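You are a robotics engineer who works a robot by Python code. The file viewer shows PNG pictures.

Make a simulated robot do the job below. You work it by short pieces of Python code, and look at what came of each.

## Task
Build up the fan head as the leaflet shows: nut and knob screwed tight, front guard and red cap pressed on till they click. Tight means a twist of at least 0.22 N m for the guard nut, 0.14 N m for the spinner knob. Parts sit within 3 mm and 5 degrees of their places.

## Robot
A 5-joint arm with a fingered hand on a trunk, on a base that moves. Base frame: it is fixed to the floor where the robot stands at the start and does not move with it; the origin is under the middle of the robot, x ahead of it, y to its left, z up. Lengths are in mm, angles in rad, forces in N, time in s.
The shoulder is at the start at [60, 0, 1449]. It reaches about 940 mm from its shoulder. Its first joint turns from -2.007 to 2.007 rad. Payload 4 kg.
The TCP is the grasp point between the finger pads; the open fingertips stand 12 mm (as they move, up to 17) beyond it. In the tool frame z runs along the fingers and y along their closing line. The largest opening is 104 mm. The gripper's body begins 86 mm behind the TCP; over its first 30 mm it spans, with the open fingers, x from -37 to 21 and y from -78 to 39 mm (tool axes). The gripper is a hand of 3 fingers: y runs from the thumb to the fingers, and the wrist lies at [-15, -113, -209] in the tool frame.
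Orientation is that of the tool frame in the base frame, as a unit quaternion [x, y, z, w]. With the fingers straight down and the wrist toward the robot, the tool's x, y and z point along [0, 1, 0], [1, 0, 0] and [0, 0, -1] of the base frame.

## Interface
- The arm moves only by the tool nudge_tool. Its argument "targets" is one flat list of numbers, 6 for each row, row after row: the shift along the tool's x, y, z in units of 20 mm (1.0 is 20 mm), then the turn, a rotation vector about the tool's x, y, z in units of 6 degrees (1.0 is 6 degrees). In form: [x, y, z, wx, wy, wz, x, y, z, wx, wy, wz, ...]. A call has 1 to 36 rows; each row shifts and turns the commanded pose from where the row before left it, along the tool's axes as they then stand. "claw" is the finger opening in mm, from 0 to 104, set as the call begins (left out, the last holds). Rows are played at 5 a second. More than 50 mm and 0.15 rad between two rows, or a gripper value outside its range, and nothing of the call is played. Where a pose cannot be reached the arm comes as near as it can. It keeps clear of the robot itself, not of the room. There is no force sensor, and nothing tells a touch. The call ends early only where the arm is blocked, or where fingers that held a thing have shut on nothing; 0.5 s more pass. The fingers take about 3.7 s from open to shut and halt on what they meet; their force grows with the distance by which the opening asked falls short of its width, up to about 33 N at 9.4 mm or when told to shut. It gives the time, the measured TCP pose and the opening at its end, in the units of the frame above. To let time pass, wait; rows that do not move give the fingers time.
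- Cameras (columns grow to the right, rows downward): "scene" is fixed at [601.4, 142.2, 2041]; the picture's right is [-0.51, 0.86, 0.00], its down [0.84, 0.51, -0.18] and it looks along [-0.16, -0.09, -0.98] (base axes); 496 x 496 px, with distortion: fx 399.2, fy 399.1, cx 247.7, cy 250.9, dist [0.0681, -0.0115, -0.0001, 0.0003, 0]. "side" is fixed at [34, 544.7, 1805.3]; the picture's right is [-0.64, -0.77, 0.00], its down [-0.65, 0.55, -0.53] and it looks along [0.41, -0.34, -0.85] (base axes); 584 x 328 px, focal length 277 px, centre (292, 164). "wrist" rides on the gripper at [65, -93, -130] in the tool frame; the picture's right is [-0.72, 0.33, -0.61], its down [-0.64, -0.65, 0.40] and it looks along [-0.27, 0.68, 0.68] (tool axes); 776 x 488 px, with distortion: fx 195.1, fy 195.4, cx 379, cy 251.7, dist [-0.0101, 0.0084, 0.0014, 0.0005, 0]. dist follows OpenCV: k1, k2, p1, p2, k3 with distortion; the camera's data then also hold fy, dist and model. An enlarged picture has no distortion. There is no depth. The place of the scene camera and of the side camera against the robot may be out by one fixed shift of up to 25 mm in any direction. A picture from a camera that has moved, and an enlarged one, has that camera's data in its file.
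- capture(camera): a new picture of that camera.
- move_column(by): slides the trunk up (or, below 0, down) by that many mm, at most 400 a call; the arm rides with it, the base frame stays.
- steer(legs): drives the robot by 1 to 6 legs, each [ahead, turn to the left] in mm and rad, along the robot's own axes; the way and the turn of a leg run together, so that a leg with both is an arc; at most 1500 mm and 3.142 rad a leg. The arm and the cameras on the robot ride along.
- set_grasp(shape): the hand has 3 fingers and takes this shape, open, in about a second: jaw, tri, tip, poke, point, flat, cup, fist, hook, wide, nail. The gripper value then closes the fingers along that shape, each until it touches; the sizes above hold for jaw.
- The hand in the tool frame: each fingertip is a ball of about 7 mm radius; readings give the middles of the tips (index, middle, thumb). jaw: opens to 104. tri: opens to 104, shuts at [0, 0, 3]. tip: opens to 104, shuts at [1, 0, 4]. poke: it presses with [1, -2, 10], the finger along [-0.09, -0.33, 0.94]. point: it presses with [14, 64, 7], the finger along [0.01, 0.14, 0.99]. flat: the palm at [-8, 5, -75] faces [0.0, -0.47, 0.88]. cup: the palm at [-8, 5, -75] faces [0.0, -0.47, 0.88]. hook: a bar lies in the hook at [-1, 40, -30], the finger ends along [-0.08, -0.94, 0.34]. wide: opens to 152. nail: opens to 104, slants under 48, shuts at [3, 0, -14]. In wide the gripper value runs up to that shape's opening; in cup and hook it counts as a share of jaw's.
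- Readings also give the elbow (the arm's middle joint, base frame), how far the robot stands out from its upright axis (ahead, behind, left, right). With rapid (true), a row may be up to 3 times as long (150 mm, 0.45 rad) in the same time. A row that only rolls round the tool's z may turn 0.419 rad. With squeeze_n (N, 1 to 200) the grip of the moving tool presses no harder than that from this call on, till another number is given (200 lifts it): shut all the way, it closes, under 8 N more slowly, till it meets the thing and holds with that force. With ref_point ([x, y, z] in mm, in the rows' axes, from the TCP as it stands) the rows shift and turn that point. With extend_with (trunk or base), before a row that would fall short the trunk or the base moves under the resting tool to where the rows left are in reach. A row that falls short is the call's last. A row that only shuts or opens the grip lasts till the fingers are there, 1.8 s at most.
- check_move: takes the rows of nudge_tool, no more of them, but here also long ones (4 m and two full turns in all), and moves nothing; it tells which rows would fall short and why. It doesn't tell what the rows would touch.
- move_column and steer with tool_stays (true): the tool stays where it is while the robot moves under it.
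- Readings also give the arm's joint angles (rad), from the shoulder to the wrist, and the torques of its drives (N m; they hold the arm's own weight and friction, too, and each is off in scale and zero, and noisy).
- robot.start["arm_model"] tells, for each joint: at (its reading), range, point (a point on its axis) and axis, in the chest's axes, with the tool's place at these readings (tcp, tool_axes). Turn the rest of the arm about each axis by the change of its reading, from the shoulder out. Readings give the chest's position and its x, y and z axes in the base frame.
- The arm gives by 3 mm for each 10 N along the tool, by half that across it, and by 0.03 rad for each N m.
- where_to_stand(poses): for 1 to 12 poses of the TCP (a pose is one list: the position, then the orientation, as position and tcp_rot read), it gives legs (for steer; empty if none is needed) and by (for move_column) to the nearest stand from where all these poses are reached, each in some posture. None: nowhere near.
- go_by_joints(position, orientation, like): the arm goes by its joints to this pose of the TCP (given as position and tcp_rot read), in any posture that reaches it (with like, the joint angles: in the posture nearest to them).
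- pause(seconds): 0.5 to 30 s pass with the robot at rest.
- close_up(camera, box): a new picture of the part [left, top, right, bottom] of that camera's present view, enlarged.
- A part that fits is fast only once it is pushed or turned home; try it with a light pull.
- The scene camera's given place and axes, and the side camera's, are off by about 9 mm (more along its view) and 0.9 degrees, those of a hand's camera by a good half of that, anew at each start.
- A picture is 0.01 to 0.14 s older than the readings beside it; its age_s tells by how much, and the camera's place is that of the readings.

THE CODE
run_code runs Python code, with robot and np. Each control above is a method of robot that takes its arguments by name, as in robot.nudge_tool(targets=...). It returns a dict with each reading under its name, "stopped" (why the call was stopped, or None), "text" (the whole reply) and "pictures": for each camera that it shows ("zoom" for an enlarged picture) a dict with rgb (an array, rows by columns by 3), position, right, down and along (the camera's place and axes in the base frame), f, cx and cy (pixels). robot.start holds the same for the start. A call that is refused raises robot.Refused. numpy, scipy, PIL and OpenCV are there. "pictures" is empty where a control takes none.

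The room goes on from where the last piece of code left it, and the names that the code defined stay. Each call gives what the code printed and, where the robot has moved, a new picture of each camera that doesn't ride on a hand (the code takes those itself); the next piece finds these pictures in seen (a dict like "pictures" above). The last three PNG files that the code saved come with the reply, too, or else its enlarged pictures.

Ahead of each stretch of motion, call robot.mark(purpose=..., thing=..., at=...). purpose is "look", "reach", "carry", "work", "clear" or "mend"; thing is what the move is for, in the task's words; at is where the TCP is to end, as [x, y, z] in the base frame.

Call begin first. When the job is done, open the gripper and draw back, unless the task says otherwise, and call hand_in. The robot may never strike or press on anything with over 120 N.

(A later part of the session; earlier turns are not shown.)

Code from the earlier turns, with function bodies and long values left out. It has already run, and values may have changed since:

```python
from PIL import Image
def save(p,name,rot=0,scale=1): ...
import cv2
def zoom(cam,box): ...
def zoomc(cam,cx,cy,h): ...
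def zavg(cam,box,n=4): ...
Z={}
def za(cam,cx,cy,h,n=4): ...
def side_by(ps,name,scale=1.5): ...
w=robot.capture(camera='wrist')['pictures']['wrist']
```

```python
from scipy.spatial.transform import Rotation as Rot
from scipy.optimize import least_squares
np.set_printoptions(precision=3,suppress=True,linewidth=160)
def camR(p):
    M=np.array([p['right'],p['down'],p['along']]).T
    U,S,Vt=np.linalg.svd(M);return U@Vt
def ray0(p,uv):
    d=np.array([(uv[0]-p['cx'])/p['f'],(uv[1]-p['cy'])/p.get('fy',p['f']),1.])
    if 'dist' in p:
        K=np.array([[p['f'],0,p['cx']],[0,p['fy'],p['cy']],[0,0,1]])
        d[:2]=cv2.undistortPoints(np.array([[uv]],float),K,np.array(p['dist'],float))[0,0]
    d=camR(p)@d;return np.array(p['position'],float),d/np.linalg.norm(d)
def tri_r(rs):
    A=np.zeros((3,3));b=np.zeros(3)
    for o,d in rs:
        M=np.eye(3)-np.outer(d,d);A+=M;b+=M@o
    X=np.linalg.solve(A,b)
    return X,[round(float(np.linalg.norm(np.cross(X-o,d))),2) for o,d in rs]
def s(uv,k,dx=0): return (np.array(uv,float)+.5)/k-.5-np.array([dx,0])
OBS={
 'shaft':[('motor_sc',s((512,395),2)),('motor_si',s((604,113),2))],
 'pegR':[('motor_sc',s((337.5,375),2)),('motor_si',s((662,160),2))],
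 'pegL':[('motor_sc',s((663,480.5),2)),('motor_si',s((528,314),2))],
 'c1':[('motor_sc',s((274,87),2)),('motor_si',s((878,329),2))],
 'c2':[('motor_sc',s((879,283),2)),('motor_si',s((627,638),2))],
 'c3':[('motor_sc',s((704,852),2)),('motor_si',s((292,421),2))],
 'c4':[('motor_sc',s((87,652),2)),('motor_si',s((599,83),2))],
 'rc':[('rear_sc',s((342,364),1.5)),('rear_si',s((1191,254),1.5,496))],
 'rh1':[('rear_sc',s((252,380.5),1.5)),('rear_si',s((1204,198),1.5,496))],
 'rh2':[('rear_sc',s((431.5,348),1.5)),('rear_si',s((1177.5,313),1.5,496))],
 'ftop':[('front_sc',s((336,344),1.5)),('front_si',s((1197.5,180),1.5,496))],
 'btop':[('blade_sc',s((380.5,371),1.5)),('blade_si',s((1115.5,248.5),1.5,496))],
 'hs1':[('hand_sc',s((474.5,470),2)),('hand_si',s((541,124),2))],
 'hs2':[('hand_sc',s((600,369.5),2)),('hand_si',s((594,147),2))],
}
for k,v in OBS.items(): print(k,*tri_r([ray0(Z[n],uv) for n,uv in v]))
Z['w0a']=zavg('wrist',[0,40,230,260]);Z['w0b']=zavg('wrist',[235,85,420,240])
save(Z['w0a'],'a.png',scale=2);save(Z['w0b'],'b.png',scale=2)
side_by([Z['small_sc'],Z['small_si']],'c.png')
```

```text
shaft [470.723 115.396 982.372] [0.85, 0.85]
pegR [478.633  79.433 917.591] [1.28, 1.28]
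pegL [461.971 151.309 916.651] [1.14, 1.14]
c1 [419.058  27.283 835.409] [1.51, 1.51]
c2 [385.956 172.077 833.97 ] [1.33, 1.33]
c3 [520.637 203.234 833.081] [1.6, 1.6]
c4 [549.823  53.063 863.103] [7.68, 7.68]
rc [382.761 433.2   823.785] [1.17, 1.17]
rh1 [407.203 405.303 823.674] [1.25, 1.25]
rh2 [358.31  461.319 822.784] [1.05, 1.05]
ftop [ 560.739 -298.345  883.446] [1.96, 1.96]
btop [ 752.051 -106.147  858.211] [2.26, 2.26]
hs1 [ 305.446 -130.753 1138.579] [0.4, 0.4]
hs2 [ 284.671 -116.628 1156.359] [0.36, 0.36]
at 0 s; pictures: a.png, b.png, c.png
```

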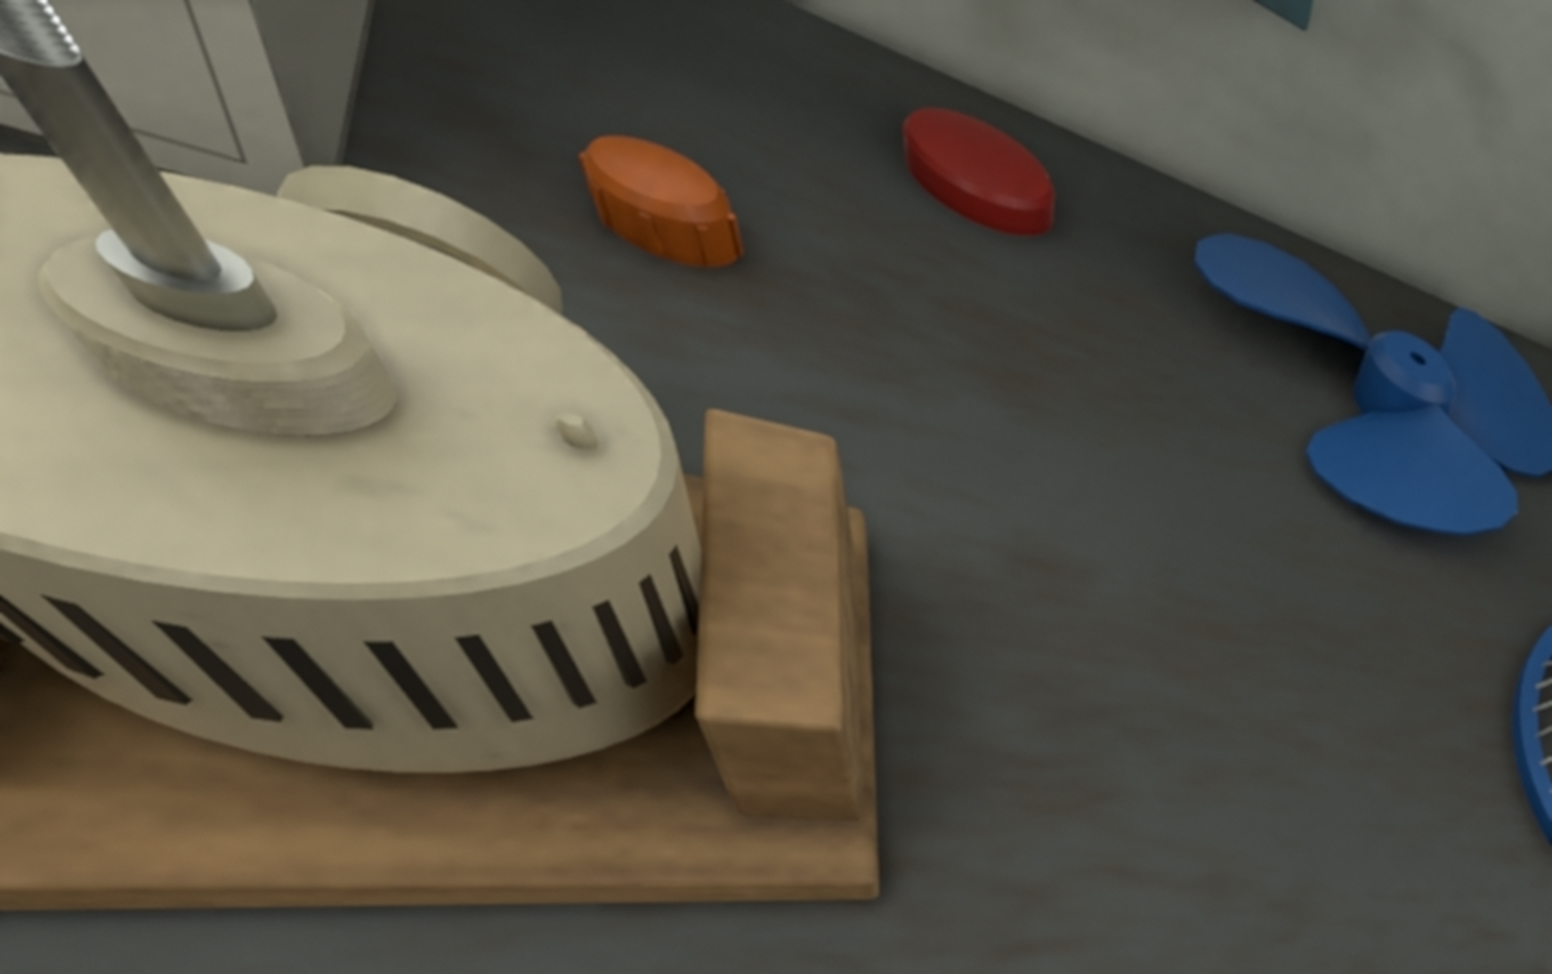

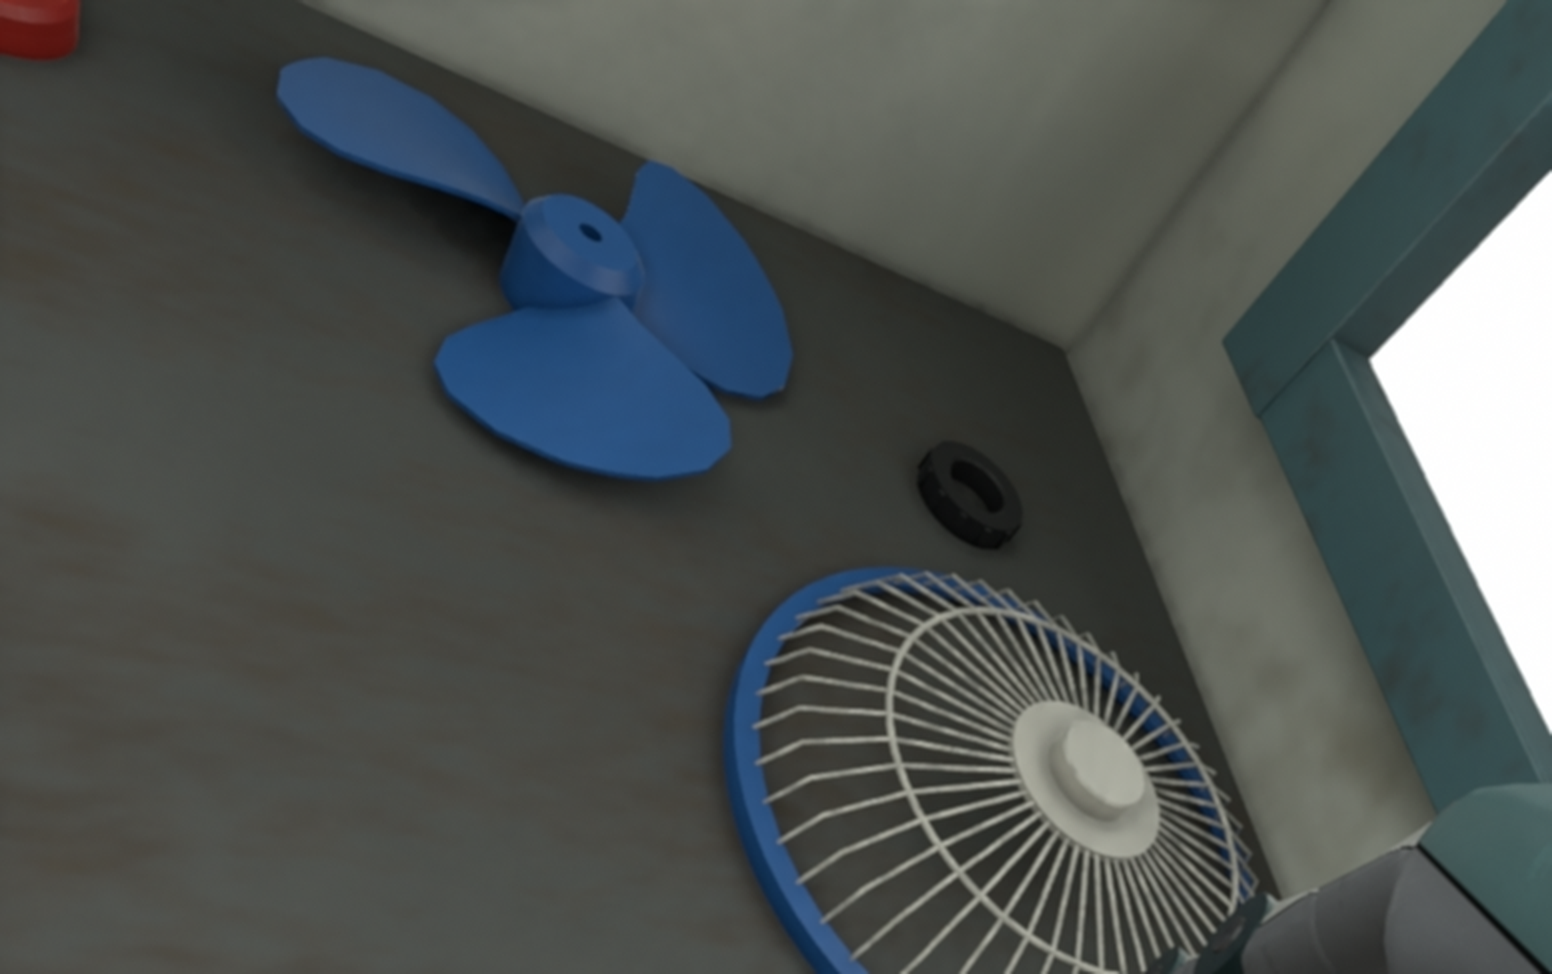

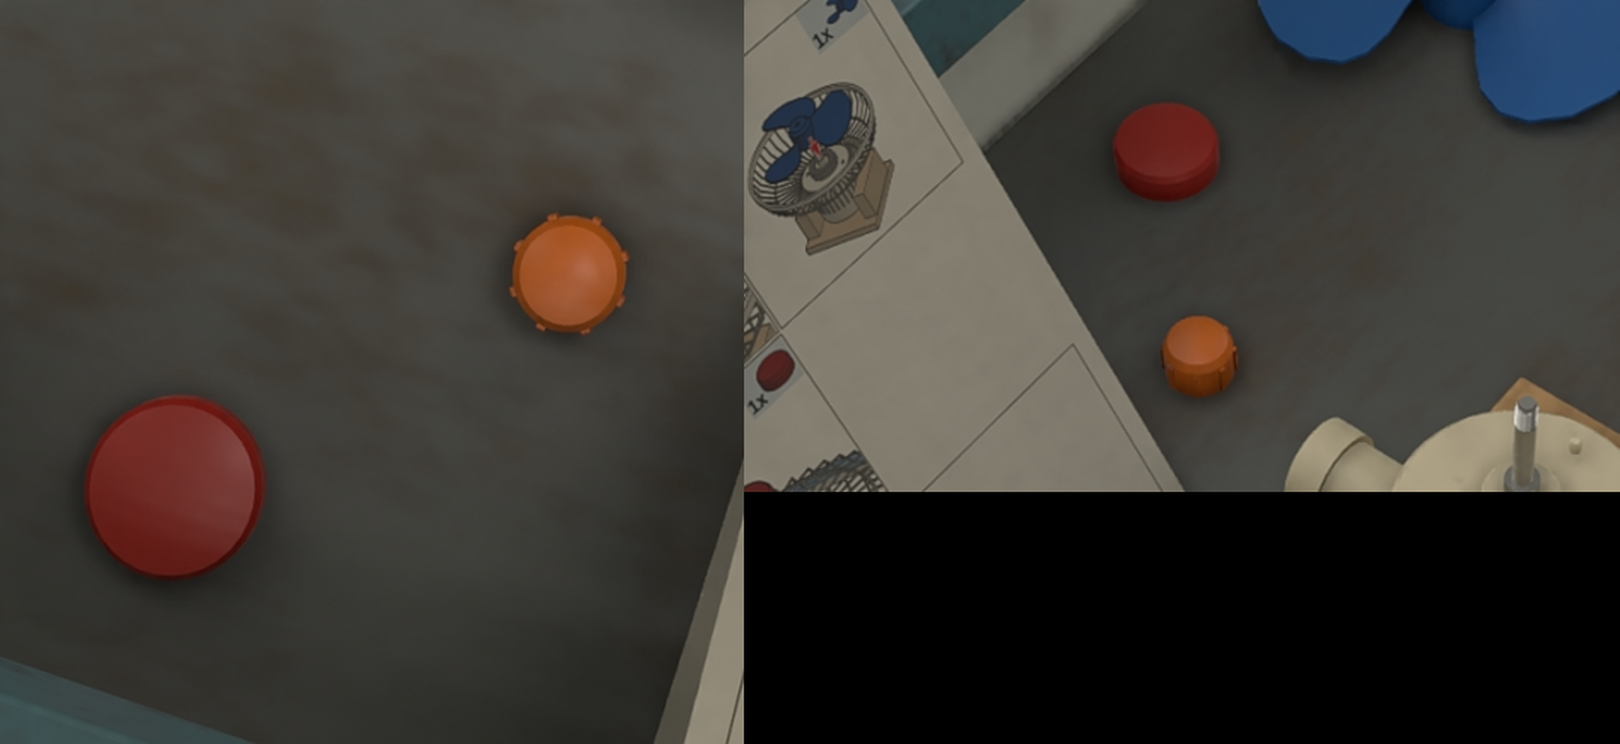

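```python
lib = r'''
import numpy as np, cv2
from PIL import Image, ImageDraw
from scipy.spatial.transform import Rotation as Rot
from scipy.ndimage import map_coordinates, gaussian_filter
def rv(v):
    return cv2.Rodrigues(np.asarray(v,float).reshape(3,1))[0]
def logR(R): return Rot.from_matrix(R).as_rotvec()
def Rz(a): return rv([0,0,a])
def toolT(pid,V=None):
    V=V or P; r=POSES[pid]; d=V['pose:'+pid]
    return np.array(r['position'])+d[:3], rv(d[3:]/1000)@Rot.from_quat(r['tcp_rot']).as_matrix()
def camdeps(p): return ['wrist','pose:'+p['pid']] if p['cam']=='wrist' else [p['cam']]
def camT(p,V=None):
    V=V or P; d=V[p['cam']]
    if p['cam']=='wrist':
        t,R=toolT(p['pid'],V)
        o,Rc=t+R@(WC_t+d[:3]), R@rv(d[3:]/1000)@WC_R
    else: o,Rc=CAM0[p['cam']][0]+d[:3], rv(d[3:]/1000)@CAM0[p['cam']][1]
    if 'Rv' in p: Rc=Rc@p['Rv']
    return o,Rc
def proj(p,X,V=None):
    o,R=camT(p,V); c=(np.asarray(X,float)-o)@R
    return np.stack([p['cx']+p['f']*c[...,0]/c[...,2],p['cy']+p['f']*c[...,1]/c[...,2]],-1)
def rays(p,uv,V=None):
    o,R=camT(p,V); uv=np.asarray(uv,float)
    d=np.stack([(uv[...,0]-p['cx'])/p['f'],(uv[...,1]-p['cy'])/p['f'],np.ones(uv.shape[:-1])],-1)@R.T
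    return o,d/np.linalg.norm(d,axis=-1,keepdims=True)
def onz(p,uv,z):
    o,d=rays(p,uv); return o+d*((z-o[2])/d[...,2])[...,None]
def addpose(pid,r):
    POSES[pid]={k:v for k,v in r.items() if k not in('pictures','text')}
    P['pose:'+pid]=np.zeros(6); prior('pose:'+pid,np.zeros(6),POSE_SIG)
def prior(n,m,sg):
    m=np.array(m,float);sg=np.array(sg,float)
    F['prior:'+n]=([n],lambda V:(V[n]-m)/sg)
def obs_pt(name,pn,uv,sg=0.7,hand=False):
    p=Z[pn];uv=np.array(uv,float)
    if hand:
        def f(V):
            t,R=toolT(p['pid'],V); return (proj(p,t+R@V[name][:3],V)-uv)/sg
        F[f'pt:{name}:{pn}']=(list(set(camdeps(p)+[name,'pose:'+p['pid']])),f)
    else: F[f'pt:{name}:{pn}']=(camdeps(p)+[name],lambda V:(proj(p,V[name][:3],V)-uv)/sg)
def basis(n):
    n=np.asarray(n,float);n=n/np.linalg.norm(n);e=np.array([1.,0,0]) if abs(n[0])<.9 else np.array([0,1.,0])
    a=e-n*(e@n);a/=np.linalg.norm(a);return a,np.cross(n,a),n
def circ(c,r,n=(0,0,1),th=None):
    th=np.linspace(0,2*np.pi,121) if th is None else th
    a,b,n=basis(n);return np.asarray(c,float)+r*(np.outer(np.cos(th),a)+np.outer(np.sin(th),b))
def circ_res(p,uv,c,r,n,V=None):
    a,b,n=basis(n);o,d=rays(p,uv,V);X=o+d*(((c-o)@n)/(d@n))[:,None]-c
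    th=np.arctan2(X@b,X@a);q=proj(p,circ(c,r,n,th),V);t=proj(p,circ(c,r,n,th+1e-3),V)-q
    t/=np.linalg.norm(t,axis=1,keepdims=True);e=uv-q
    return e[:,0]*t[:,1]-e[:,1]*t[:,0]
def edges(p,c,r,n=(0,0,1),w=4,N=72,sign=0,chan=None,arc=None,thr=1.5,sm=0.7):
    th=np.linspace(0,2*np.pi,N,endpoint=False) if arc is None else np.radians(np.linspace(arc[0],arc[1],N))
    q=proj(p,circ(c,r,n,th));t=proj(p,circ(c,r,n,th+1e-3))-q;t/=np.linalg.norm(t,axis=1,keepdims=True)
    nn=np.stack([t[:,1],-t[:,0]],1);nn*=np.sign(np.sum(nn*(q-proj(p,c)),1))[:,None]
    im=p['rgb'].astype(float); g=im.mean(2) if chan is None else im@np.array(chan,float)
    g=gaussian_filter(g,sm);ss=np.arange(-w,w+.01,.1);out=[];H,W=g.shape
    for a,b in zip(q,nn):
        pts=a+np.outer(ss,b)
        if pts.min()<2 or pts[:,0].max()>W-3 or pts[:,1].max()>H-3: continue
        d=map_coordinates(g,(pts+.5*b)[:,::-1].T,order=1)-map_coordinates(g,(pts-.5*b)[:,::-1].T,order=1)
        d=gaussian_filter(d,4,mode='nearest'); d=np.abs(d) if sign==0 else d*sign
        i=np.argmax(d)
        if d[i]>thr and 0<i<len(ss)-1: out.append(pts[i])
    return np.array(out).reshape(-1,2)
def obs_circ(key,pn,uv,deps,fn,sg=0.4):
    p=Z[pn]; k=max(1,np.sqrt(len(uv)/10))
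    def f(V):
        c,r,n=fn(V);e=circ_res(p,uv,np.asarray(c,float),r,n,V)/sg
        return np.sign(e)*np.sqrt(4*np.log1p(e*e/4))/k
    F[f'circ:{key}:{pn}']=(list(set(camdeps(p)+deps)),f); EDG[(key,pn)]=uv
def solve(free=None,it=8,keys=None):
    global COV,IDX
    fs={k:v for k,v in F.items() if (keys is None or k in keys) and (free is None or any(d in free for d in v[0]))}
    names=sorted({d for v in fs.values() for d in v[0] if free is None or d in free});IDX={};n=0
    for k in names: IDX[k]=slice(n,n+len(P[k]));n+=len(P[k])
    cost=lambda V:sum(float(np.sum(f(V)**2)) for d,f in fs.values())
    for _ in range(it):
        H=np.eye(n)*1e-6;g=np.zeros(n);c0=0
        for deps,f in fs.values():
            r=f(P);c0+=r@r;J=[];ii=[]
            for d in deps:
                if d not in IDX: continue
                for j in range(len(P[d])):
                    P[d][j]+=1e-3;J.append((f(P)-r)/1e-3);P[d][j]-=1e-3;ii.append(IDX[d].start+j)
            J=np.array(J);H[np.ix_(ii,ii)]+=J@J.T;g[ii]+=J@r
        dx=-np.linalg.solve(H,g);a=1
        while a>.01:
            V=dict(P)
            for k in names: V[k]=P[k]+a*dx[IDX[k]]
            c1=cost(V)
            if c1<c0: P.update(V);break
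            a/=2
        if c0-c1<1e-3: break
    COV=np.linalg.inv(H);return min(c0,c1)
def sig(k): return np.sqrt(np.diag(COV)[IDX[k]])
def report(th=1.5):
    for k,(d,f) in F.items():
        r=f(P)
        if len(r) and (np.abs(r).max()>th if len(r)<=6 else np.sqrt(r@r/10)>th*.7): print(' ',k,np.round(r,1) if len(r)<=6 else round(float(np.sqrt(r@r/10)),2))
def draw(p,curves=(),pts=(),k=2,gain=1.0,crop=None):
    im=Image.fromarray(np.clip(p['rgb'].astype(float)*gain,0,255).astype(np.uint8));im=im.resize((int(im.width*k),int(im.height*k)),Image.LANCZOS)
    a=np.array(im).copy();cols=[(255,0,0),(0,255,0),(255,255,0),(0,255,255),(255,0,255)]
    for i,c in enumerate(curves):
        q=(proj(p,c)+.5)*k-.5
        if np.abs(q).max()<1e5: cv2.polylines(a,[np.round(q*16).astype(np.int32)],False,cols[i%5],1,cv2.LINE_AA,4)
    for q in pts:
        q=(np.asarray(q)+.5)*k-.5;cv2.circle(a,tuple(int(v) for v in np.round(q*16)),24,(255,60,255),-1,cv2.LINE_AA,4)
    return a
'''
open('lib.py','w').write(lib); exec(lib)
P={};F={};POSES={};EDG={};POSE_SIG=np.array([.4,.4,.4,2.5,2.5,2.5])
st=robot.start
R0=Rot.from_quat(st['tcp_rot']).as_matrix();t0=np.array(st['position'])
WC_t=R0.T@(w['position']-t0);WC_R=R0.T@camR(w);print(WC_t,WC_R.T)
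CAM0={'scene':(Z['motor_sc']['position'],camR(Z['motor_sc'])),'side':(Z['motor_si']['position'],camR(Z['motor_si']))}
for k,p in Z.items():
    p['cam']='scene' if k.endswith('_sc') else 'side' if k.endswith('_si') else 'wrist';p['pid']='0'
addpose('0',st)
for c in ['scene','side','wrist']:P[c]=np.zeros(6)
P['shift']=np.zeros(3);prior('shift',[0,0,0],[12]*3)
for c in ['scene','side']:
    F['prior:'+c]=([c,'shift'],lambda V,c=c:np.r_[(V[c][:3]-V['shift'])/6,V[c][3:]/9])
prior('wrist',np.zeros(6),[3,3,3,5,5,5])
OBS.pop('c4')
for k,v in OBS.items():
    X=tri_r([ray0(Z[n],uv) for n,uv in v])[0];hand=k.startswith('hs')
    P[k]=R0.T@(X-t0) if hand else X
    for n,uv in v: obs_pt(k,n,uv,1.5 if k[0]=='c' else .6,hand)
obs_pt('pegR','w0a',s((569,421),2),1.5);obs_pt('btop','w0b',s((590,232),2),.6);obs_pt('ftop','w0b',s((1104,764),2),1.);obs_pt('c1','w0a',s((879,884),2),2)
tips=np.array(st['fingertips'])
def tipcurves(p,r=7):
    t,R=toolT(p['pid']);o,_=camT(p)
    return [circ(t+R@np.array(x),r,t+R@np.array(x)-o) for x in POSES[p['pid']]['fingertips']]
print(solve());report()
for k in P: print(k,P[k],sig(k))
save(draw(Z['hand_sc'],tipcurves(Z['hand_sc']),gain=1.5),'a.png');save(draw(Z['hand_si'],tipcurves(Z['hand_si']),gain=1.5),'b.png');save(draw(Z['hand_w'],tipcurves(Z['hand_w']),gain=1.5),'c.png')
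```

```text
[  64.429  -90.763 -130.822] [[-0.719  0.328 -0.612]
 [-0.642 -0.651  0.405]
 [-0.265  0.684  0.679]]
4.3140269100500985
pose:0 [ 0.008  0.003  0.002 -0.075  0.615 -0.323] [0.4   0.4   0.4   2.432 2.42  2.397]
scene [-8.95  -4.867  0.305  2.191 -3.835  5.193] [6.935 6.555 9.544 4.86  5.912 4.4  ]
side [-7.189 -1.594 -3.894 -1.216  2.643 -0.026] [5.623 7.685 8.458 4.742 4.6   4.41 ]
wrist [ 0.401  0.269 -0.098  1.734 -1.505  1.152] [2.938 2.932 2.956 4.337 4.456 4.121]
shift [-7.173 -2.871 -1.595] [6.305 7.158 8.791]
shaft [464.342 111.229 973.229] [3.866 3.731 4.19 ]
pegR [472.497  74.922 907.635] [3.957 3.615 4.606]
pegL [455.469 147.357 907.09 ] [3.938 3.868 4.735]
c1 [412.933  21.399 823.109] [3.789 3.556 5.68 ]
c2 [378.989 167.996 823.672] [3.822 4.013 5.936]
c3 [514.438 199.833 822.947] [4.486 4.228 5.971]
rc [374.881 430.898 815.508] [4.256 5.748 6.338]
rh1 [399.543 402.935 815.154] [4.265 5.528 6.238]
rh2 [350.231 459.089 814.751] [4.269 5.981 6.468]
ftop [ 556.926 -307.203  870.242] [4.676 4.928 5.312]
btop [ 749.268 -112.132  845.771] [6.23  4.076 5.722]
hs1 [   2.752    1.397 -110.631] [3.728 3.302 3.644]
hs2 [   2.729  -23.939 -128.649] [3.76  3.263 3.67 ]
at 0 s; pictures: a.png, b.png, c.png
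```

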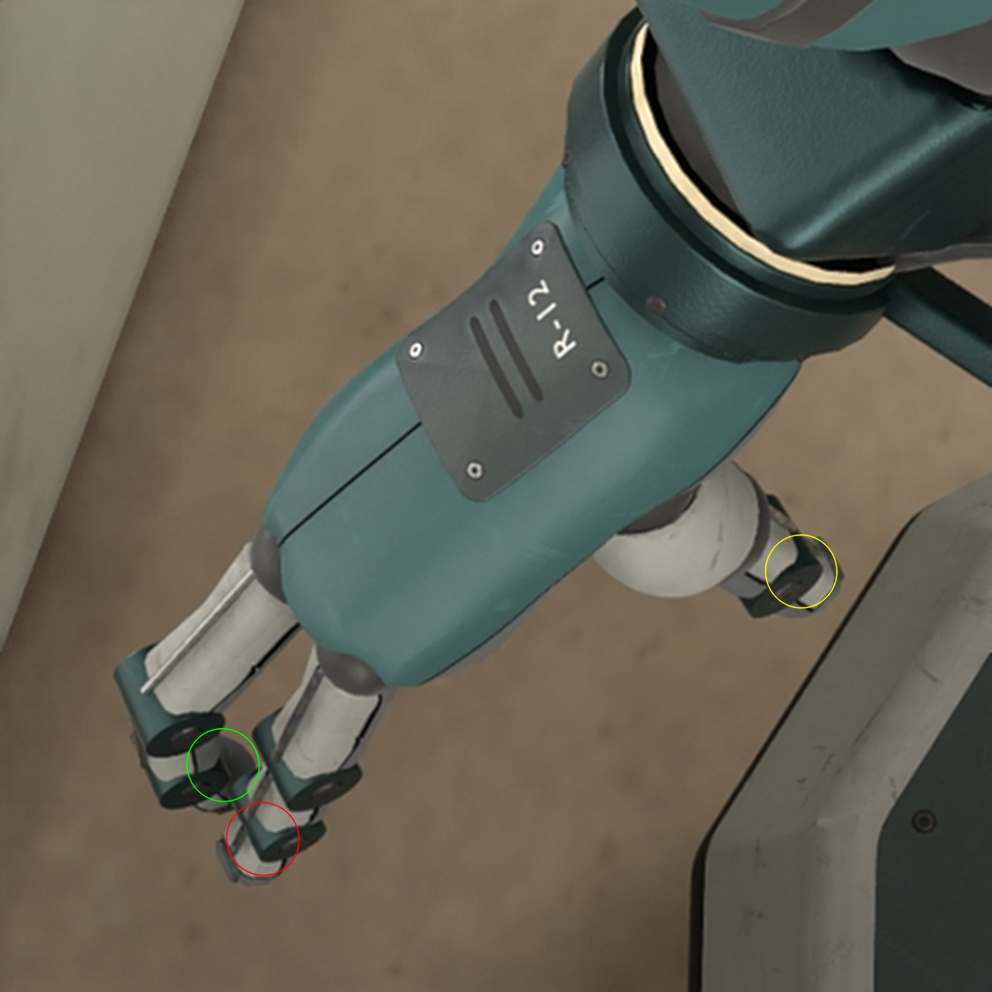

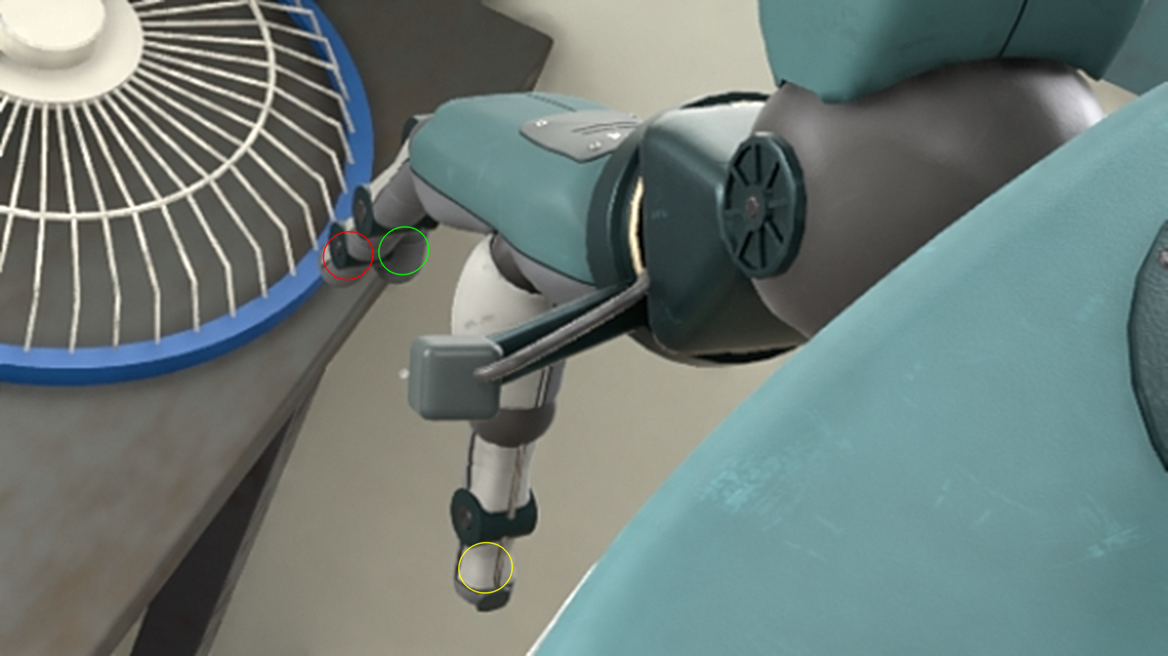

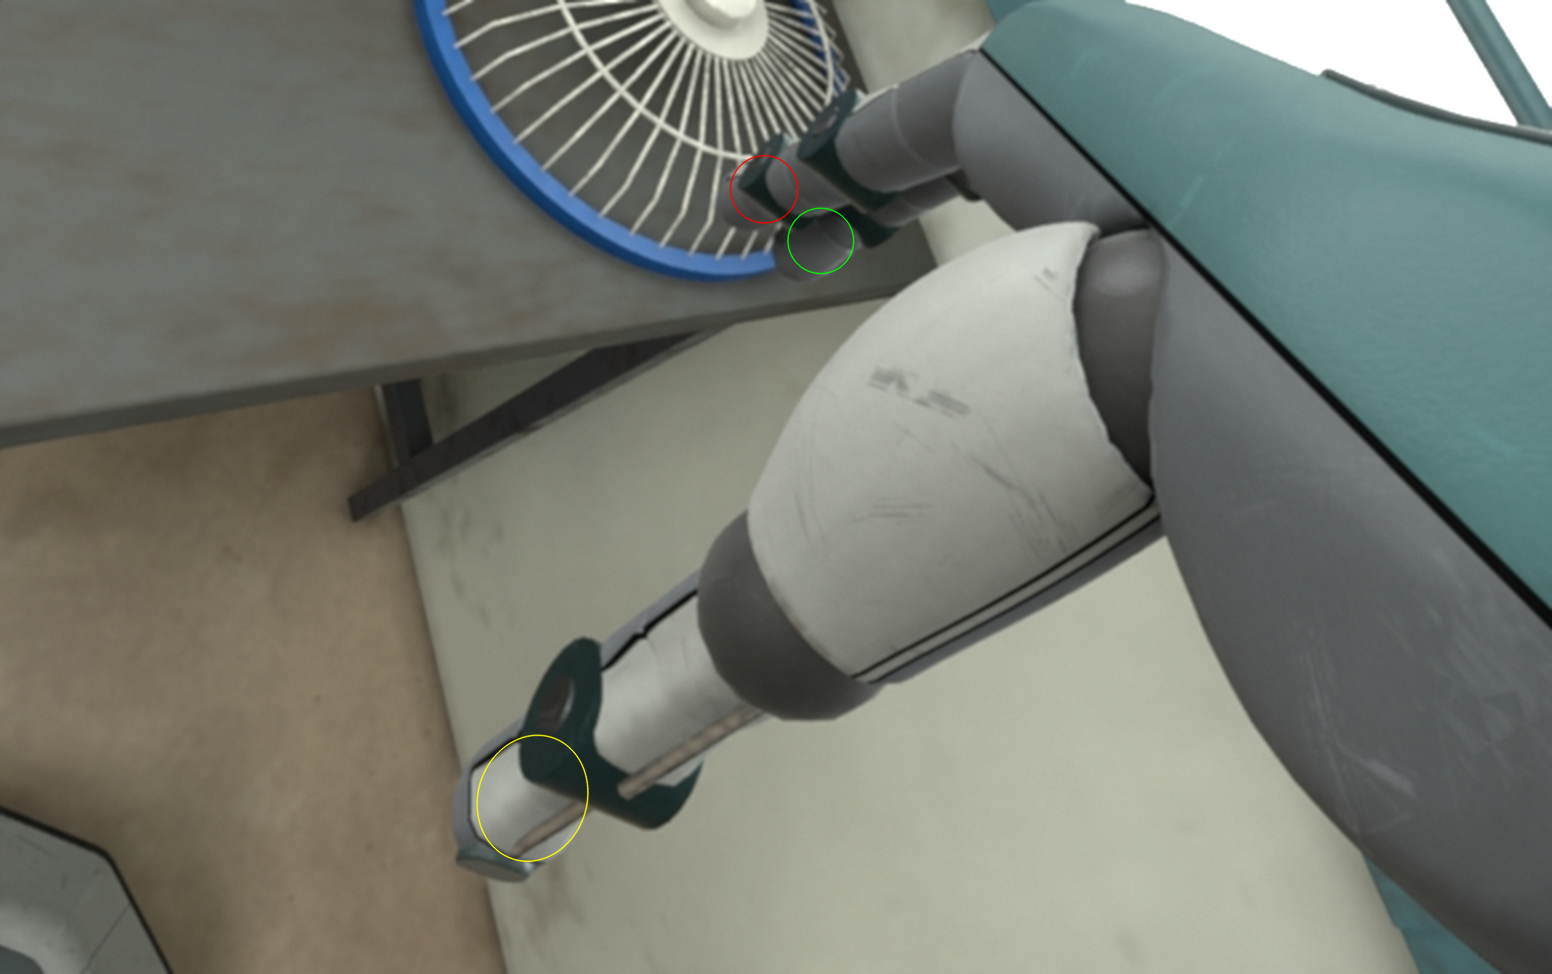

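```python
r=robot.capture(camera='wrist');print(r['text'],r.keys(),r['pictures']['wrist']['position'])
def rad(pn,uv,c):
    X=onz(Z[pn],np.array(uv),c[2]);return np.linalg.norm((X-c)[...,:2],axis=-1)
print('plate',rad('rear_sc',s((223,364),1.5),P['rc']),'hole',rad('rear_sc',s((304,364),1.5),P['rc']), 'peg hole',rad('rear_sc',s((244.5,380.5),1.5),P['rh1']))
def fitrz(c,obs,z0):
    def f(x): return np.concatenate([circ_res(Z[pn],np.array(uv),np.array([c[0],c[1],x[1]]),x[0],(0,0,1)) for pn,uv in obs])
    r=least_squares(f,[50,z0]);return r.x,np.abs(r.fun).max()
print('rim out',fitrz(P['rc'],[('rear_sc',s([(55,350),(708,390),(370,37),(395,698)],1.5))],860))
print('rim in',fitrz(P['rc'],[('rear_sc',s([(68,350),(694,390),(370,51),(395,684)],1.5))],860))
print('ring',fitrz(P['rc'],[('rear_sc',s([(103,360),(590,375),(335,120),(360,615)],1.5))],860))
print('knee',fitrz(P['rc'],[('rear_sc',s([(666,350),(665,388),(349,669),(389,668),(331,68),(368,66),(522,114),(580,599)],1.5))],860))
print('front ring',fitrz(P['ftop'],[('front_sc',s([(130,360),(568,345),(355,143),(340,569)],1.5))],860))
print('front plate',fitrz(P['ftop'],[('front_sc',s([(250,352),(437,348),(346,258),(341,441)],1.5))],860))
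print('front rim',fitrz(P['ftop'],[('front_sc',s([(43,390),(697,360),(385,55),(355,693)],1.5))],860))
mc=np.r_[(P['pegL']+P['pegR'])[:2]/2,902]
print('motor',rad('motor_sc',s([(278,435),(720,435)],2),mc),'boss',rad('motor_sc',s([(431,426),(570,426),(440,424),(563,424)],2),mc+[0,0,15]),'collar',rad('motor_sc',s([(471,420),(536,420)],2),mc+[0,0,24]),'shaft',rad('motor_sc',s([(493,395),(531,395),(497,395),(526,395)],2),P['shaft']),'peg',rad('motor_sc',s([(327,376),(348,376)],2),P['pegR']))
side_by([draw(Z['nut_sc'],k=1,gain=2.5),draw(Z['nut_si'],k=1,gain=2.5)],'a.png')
Z['w0c']=zavg('wrist',[330,145,385,182]);save(draw(Z['w0c'],k=1.5,gain=2.5),'b.png')
# table and room
sc=dict(robot.start['pictures']['scene']);
for uv in [(100,182),(437,289),(37,331),(258,332),(395,378),(239,400),(423,463)]:
    o,d=ray0(sc,uv);print(uv,o+d*(820-o[2])/d[2])
si=robot.start['pictures']['side']
for a,b in [((239,400),(235,92)),((423,463),(141,170)),((258,332),(271,151))]: print(tri_r([ray0(sc,a),ray0(si,b)]))
```

```text
taken dict_keys(['stopped', 'text', 'taken', 'pictures']) [ 257.2  -34.9 1150.3]
plate 48.23335626089313 hole 15.410164231863336 peg hole 3.04659814283262
rim out (array([126.743, 866.852]), np.float64(0.6994407444396061))
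rim in (array([121.511, 866.21 ]), np.float64(0.882880148364724))
ring (array([ 98.384, 821.309]), np.float64(0.6398780963246331))
knee (array([117.684, 850.669]), np.float64(3.0277279646101887))
front ring (array([ 85.588, 853.198]), np.float64(0.4384545030698169))
front plate (array([ 36.442, 860.702]), np.float64(0.3497571449046942))
front rim (array([130.83 , 824.664]), np.float64(0.7175326691519648))
motor [48.473 48.364] boss [15.34  14.745 13.379 13.222] collar [6.979 6.985] shaft [3.882 3.933 3.06  2.905] peg [2.372 2.231]
(100, 182) [ 455.779 -492.778  820.   ]
(437, 289) [212.683 573.941 820.   ]
(37, 331) [ 930.277 -383.951  820.   ]
(258, 332) [601.364 178.063 820.   ]
(395, 378) [507.594 583.049 820.   ]
(239, 400) [793.818 228.2   820.   ]
(423, 463) [667.847 745.686 820.   ]
(array([ 753.266,  210.981, 1082.605]), [1.51, 1.51])
(array([ 654.016,  615.378, 1087.139]), [1.69, 1.69])
(array([602.647, 179.341, 840.007]), [2.26, 2.26])
at 0 s; pictures: a.png, b.png
```

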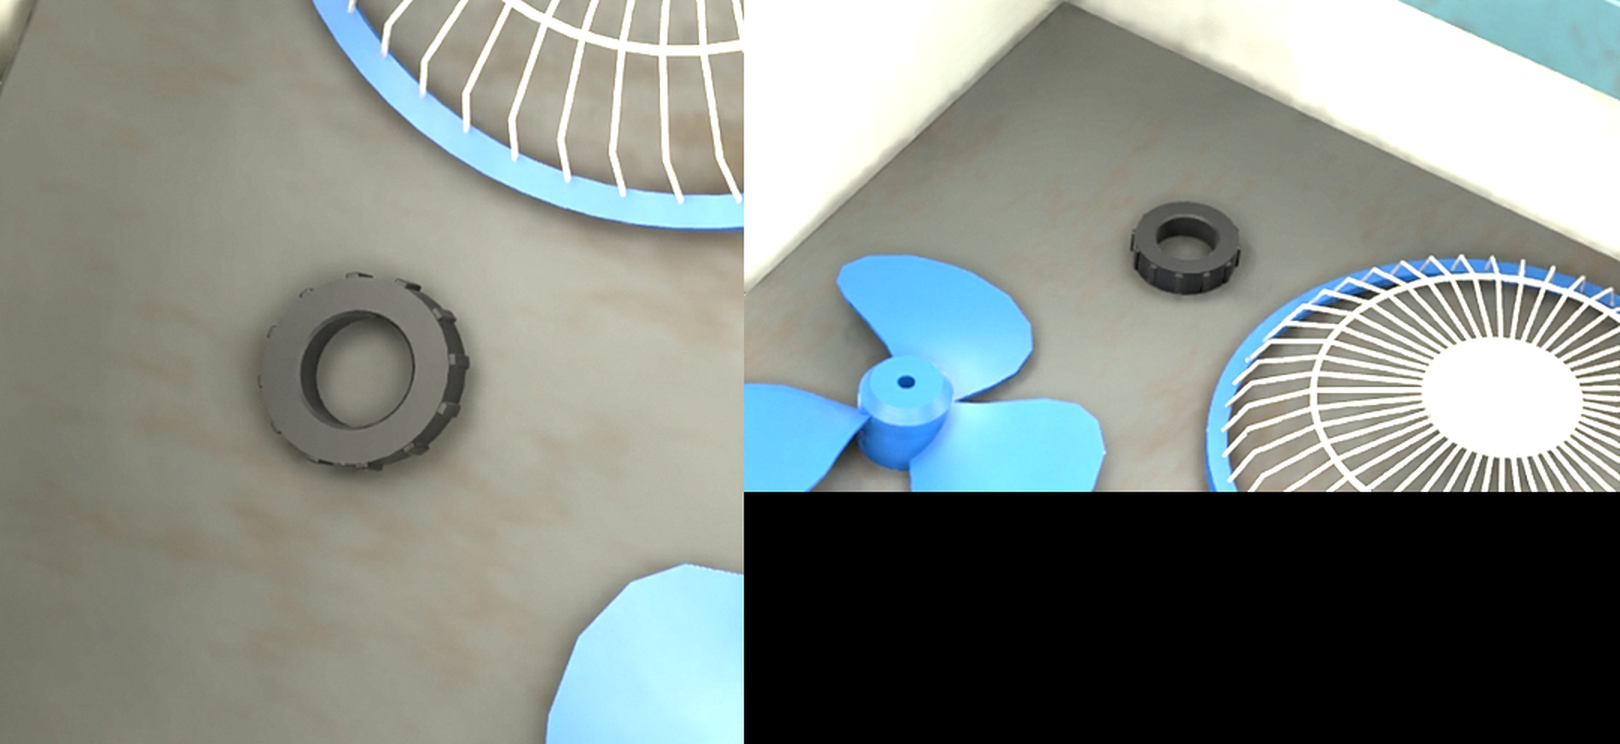

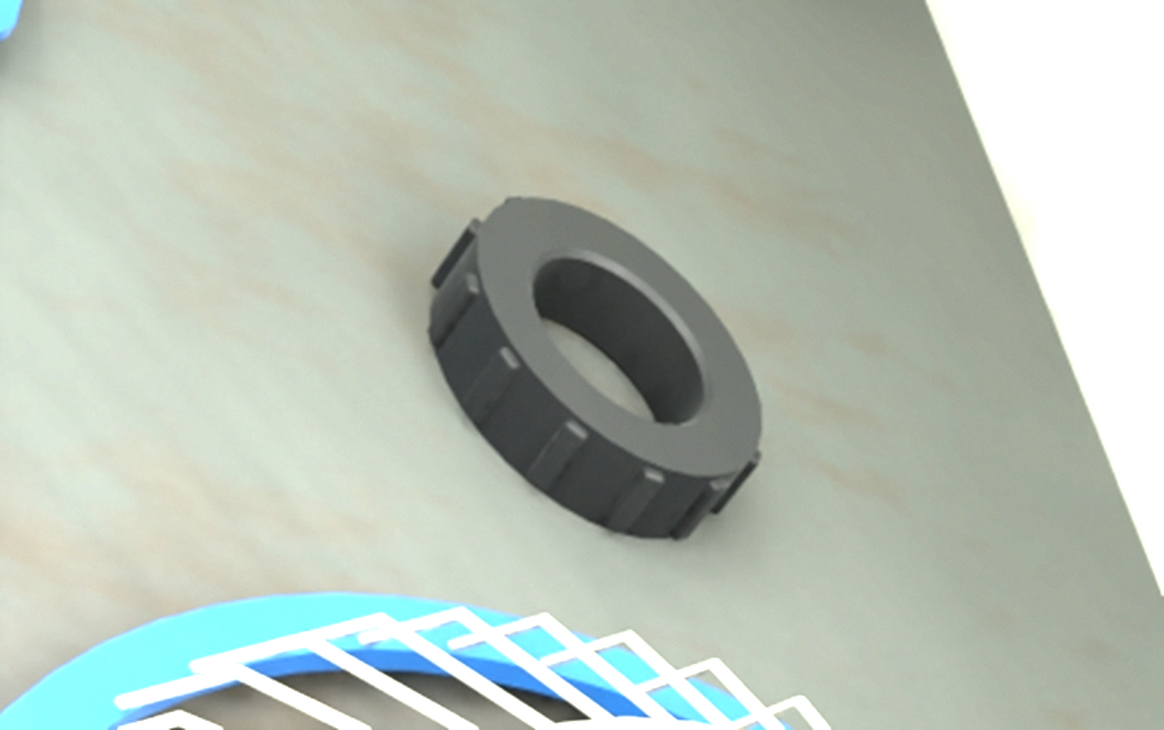

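```python
UP=(0,0,1)
# rear guard: dims [plate r, hole r, rim out r, rim in r, rim h, peg-hole r]
P['rd']=np.array([48.2,15.4,126.7,121.5,51.2,3.0])
def rear_circles(cn,h1,h2):
    return {'plate':(lambda V:(V[cn],V['rd'][0],UP),-1),'hole':(lambda V:(V[cn],V['rd'][1],UP),1),
     'rimo':(lambda V:(V[cn]+[0,0,V['rd'][4]],V['rd'][2],UP),-1),'rimi':(lambda V:(V[cn]+[0,0,V['rd'][4]],V['rd'][3],UP),1)}
def facing(p,c,away):
    o,_=camT(p);a=np.degrees(np.arctan2(o[1]-c[1],o[0]-c[0]))+(180 if away else 0);return a
def addc(key,pn,deps,fn,sign,half=None,w=3,N=60,span=85,sg=.4,**kw):
    c,r,n=fn(P);arc=kw.pop('arc',None)
    if half: a=facing(Z[pn],c,half=='far');arc=(a-span,a+span)
    uv=edges(Z[pn],c,r,n,w=w,N=N,sign=sign,arc=arc,**kw)
    if len(uv)>4: obs_circ(key,pn,uv,deps,fn,sg)
    return uv
for pn in ['rear_sc','rear_si']:
    for k,(fn,sgn) in rear_circles('rc','rh1','rh2').items():
        addc('r'+k,pn,['rc','rd'],fn,sgn,half='far' if sgn<0 else 'near',span=95 if sgn<0 else 70)
P['ntop']=tri_r([rays(Z['nut_sc'],s((356,370),1.5)),rays(Z['nut_si'],s((1186.5,237),1.5,496))])[0]
obs_pt('ntop','nut_sc',s((356,370),1.5));obs_pt('ntop','nut_si',s((1186.5,237),1.5,496));obs_pt('ntop','w0c',s((620,335),1.5),2)
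P['ktop']=tri_r([rays(Z['small_sc'],s((568,275),1.5)),rays(Z['small_si'],s((1198,341),1.5,496))])[0]
obs_pt('ktop','small_sc',s((568,275),1.5));obs_pt('ktop','small_si',s((1198,341),1.5,496));obs_pt('ktop','w0a',s((653,171),2),1.5)
P['ctop']=tri_r([rays(Z['small_sc'],s((173,490),1.5)),rays(Z['small_si'],s((1166,140),1.5,496))])[0]
obs_pt('ctop','small_sc',s((173,490),1.5));obs_pt('ctop','small_si',s((1166,140),1.5,496));obs_pt('ctop','w0a',s((978,154),2),1.5)
print(solve());report()
for k in ['rc','rd','rh1','rh2','ntop','ktop','ctop','btop','ftop','shaft','pegL','pegR']: print(k,P[k],sig(k))
c=P['rc'];d=P['rd']
cur=[circ(c+[0,0,d[4]],d[2]),circ(c+[0,0,d[4]],d[3]),circ(c+[0,0,d[4]-6],d[3]),circ(c+[0,0,32],119),circ(c+[0,0,6],98.4)]
Z['t1']=zavg('scene',[360,290,426,356]);Z['t1'].update(cam='scene',pid='0')
save(draw(Z['t1'],cur,k=3),'a.png')
kin=r'''
am=robot.start['arm_model'];AX=np.array(am['axis']);PT=np.array(am['point']);Q0=np.array(am['at'])
U_,S_,V_=np.linalg.svd(np.array(am['tool_axes']).T);RT0=U_@V_;TT0=np.array(am['tcp'])
A_t=RT0.T@AX[6];A_t/=np.linalg.norm(A_t);W_t=RT0.T@(PT[5]-TT0)
B0=np.arctan2(A_t[1],A_t[2]);RD=np.array([[0,1,0],[1,0,0],[0,0,-1.]]).T
SH=np.array([60.,0])
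def fk(q,chest=(0,0,0)):
    t=TT0.copy();R=RT0.copy()
    for i in range(6,-1,-1):
        if not AX[i].any(): continue
        M=rv(AX[i]/np.linalg.norm(AX[i])*(q[i]-Q0[i]));t=PT[i]+M@(t-PT[i]);R=M@R
    return t+np.array(chest),R
def pose5(u,ref=(0,0,0)):
    X=np.array(u[:3],float);ref=np.array(ref,float);L=rv([0,-(np.radians(u[3])-B0),0])@RD@rv(A_t*np.radians(u[4]))
    e=L@(W_t-ref);d=X[:2]-SH
    az=np.arctan2(d[1],d[0])+np.arcsin(e[1]/np.linalg.norm(d));R=Rz(az)@L
    return X-R@ref,R
def to5(t,R,ref=(0,0,0)):
    Wp=t+R@W_t;az=np.arctan2(Wp[1]-SH[1],Wp[0]-SH[0]);L=Rz(-az)@R;a=L@A_t;b=np.arctan2(a[0],-a[2])
    M=(rv([0,-(b-B0),0])@RD).T@L
    return np.r_[t+R@np.array(ref,float),np.degrees(b),np.degrees(logR(M)@A_t)],np.degrees(a[1])
def rd_pose(r): return np.array(r['position']),Rot.from_quat(r['tcp_rot']).as_matrix()
def rows_of(poses,start):
    t,R=start;out=[]
    for t2,R2 in poses:
        out.append(np.r_[R.T@(t2-t)/20,np.degrees(logR(R.T@R2))/6]);t,R=t2,R2
    return np.array(out)
from scipy.interpolate import PchipInterpolator
def path5(us,step=40,ang=0.13,ref=(0,0,0),ease=True,ramp=3):
    us=np.array(us,float);w=np.r_[1,1,1,step/np.degrees(ang),step/np.degrees(ang)]
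    L=np.r_[0,np.cumsum(np.linalg.norm(np.diff(us,axis=0)*w,axis=1)+1e-6)]
    f=PchipInterpolator(L,us);ss=np.linspace(0,L[-1],400);ps=[pose5(u,ref) for u in f(ss)]
    c=np.r_[0,np.cumsum([max(np.linalg.norm(b[0]-a[0])/step,np.linalg.norm(logR(a[1].T@b[1]))/ang)+1e-9 for a,b in zip(ps,ps[1:])])]
    n=max(1,int(np.ceil(c[-1])))
    while True:
        i=np.arange(n);v=np.minimum(1,np.minimum((i+1)/ramp,(n-i)/ramp)) if ease else np.ones(n)
        if v.sum()>=c[-1]: break
        n+=1
    return [pose5(u,ref) for u in f(np.interp(np.cumsum(v)/v.sum()*c[-1],c,ss))]
def check(poses):
    return robot.check_move(targets=[float(x) for x in rows_of(poses,CMD).ravel()])['text']
LOG=[]
def play(poses,quiet=False,**kw):
    global CMD,LAST
    for i in range(0,len(poses),36):
        ch=poses[i:i+36]
        r=robot.nudge_tool(targets=[float(x) for x in rows_of(ch,CMD).ravel()],**kw);CMD=ch[-1];LAST=r
        LOG.append((CMD,{k:v for k,v in r.items() if k!='pictures'}))
        if not quiet or r['stopped']: status(r)
        if r['stopped']: print(r['text']);break
    return r
def status(r):
    t,R=rd_pose(r)
    print('t',r['time'],'pos',t,'err',t-CMD[0],'rot err mrad',(1000*logR(R@CMD[1].T)).round(1),'w',r['width'],'tq',[r['joint torques'][i] for i in (0,1,3,5,6)],'chest',r['chest position'],'stop',r['stopped'])
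'''
open('kin.py','w').write(kin);exec(kin)
print(A_t,W_t,np.degrees(B0));print(to5(t0,R0),to5(TT0+[0,0,1449.1],RT0))
CMD=(TT0+[0,0,1449.1],RT0)
mc=(P['pegL']+P['pegR'])/2
ang=lambda v:np.degrees(np.arctan2(v[1],v[0]))
dyaw=ang(P['pegL']-P['pegR'])-ang(P['rh2']-P['rh1']);print('dyaw',dyaw)
Hh=np.array([0,A_t[2],-A_t[1]])
refg=np.array([-1.,0,6])-Hh*121+A_t*40
tp,Rp=pose5([mc[0],mc[1],905,0,-165],refg);print(tp,ang(Rp@Hh))
for roll in [-150,-152,-154]:
    tg,Rg=pose5([*P['rc'],0,roll],refg);print(roll,tg,ang(Rg@Hh),ang(Rp@Hh)-ang(Rg@Hh))
```

```text
Traceback (most recent call last):
  File "code9", line 19, in <module>
    obs_pt('ntop','nut_sc',s((356,370),1.5));obs_pt('ntop','nut_si',s((1186.5,237),1.5,496));obs_pt('ntop','w0c',s((620,335),1.5),2)
                                                                                             ~~~~~~^^^^^^^^^^^^^^^^^^^^^^^^^^^^^^^^^
KeyError: 'cam'
at 0 s; pictures: none, as the robot has not moved
```

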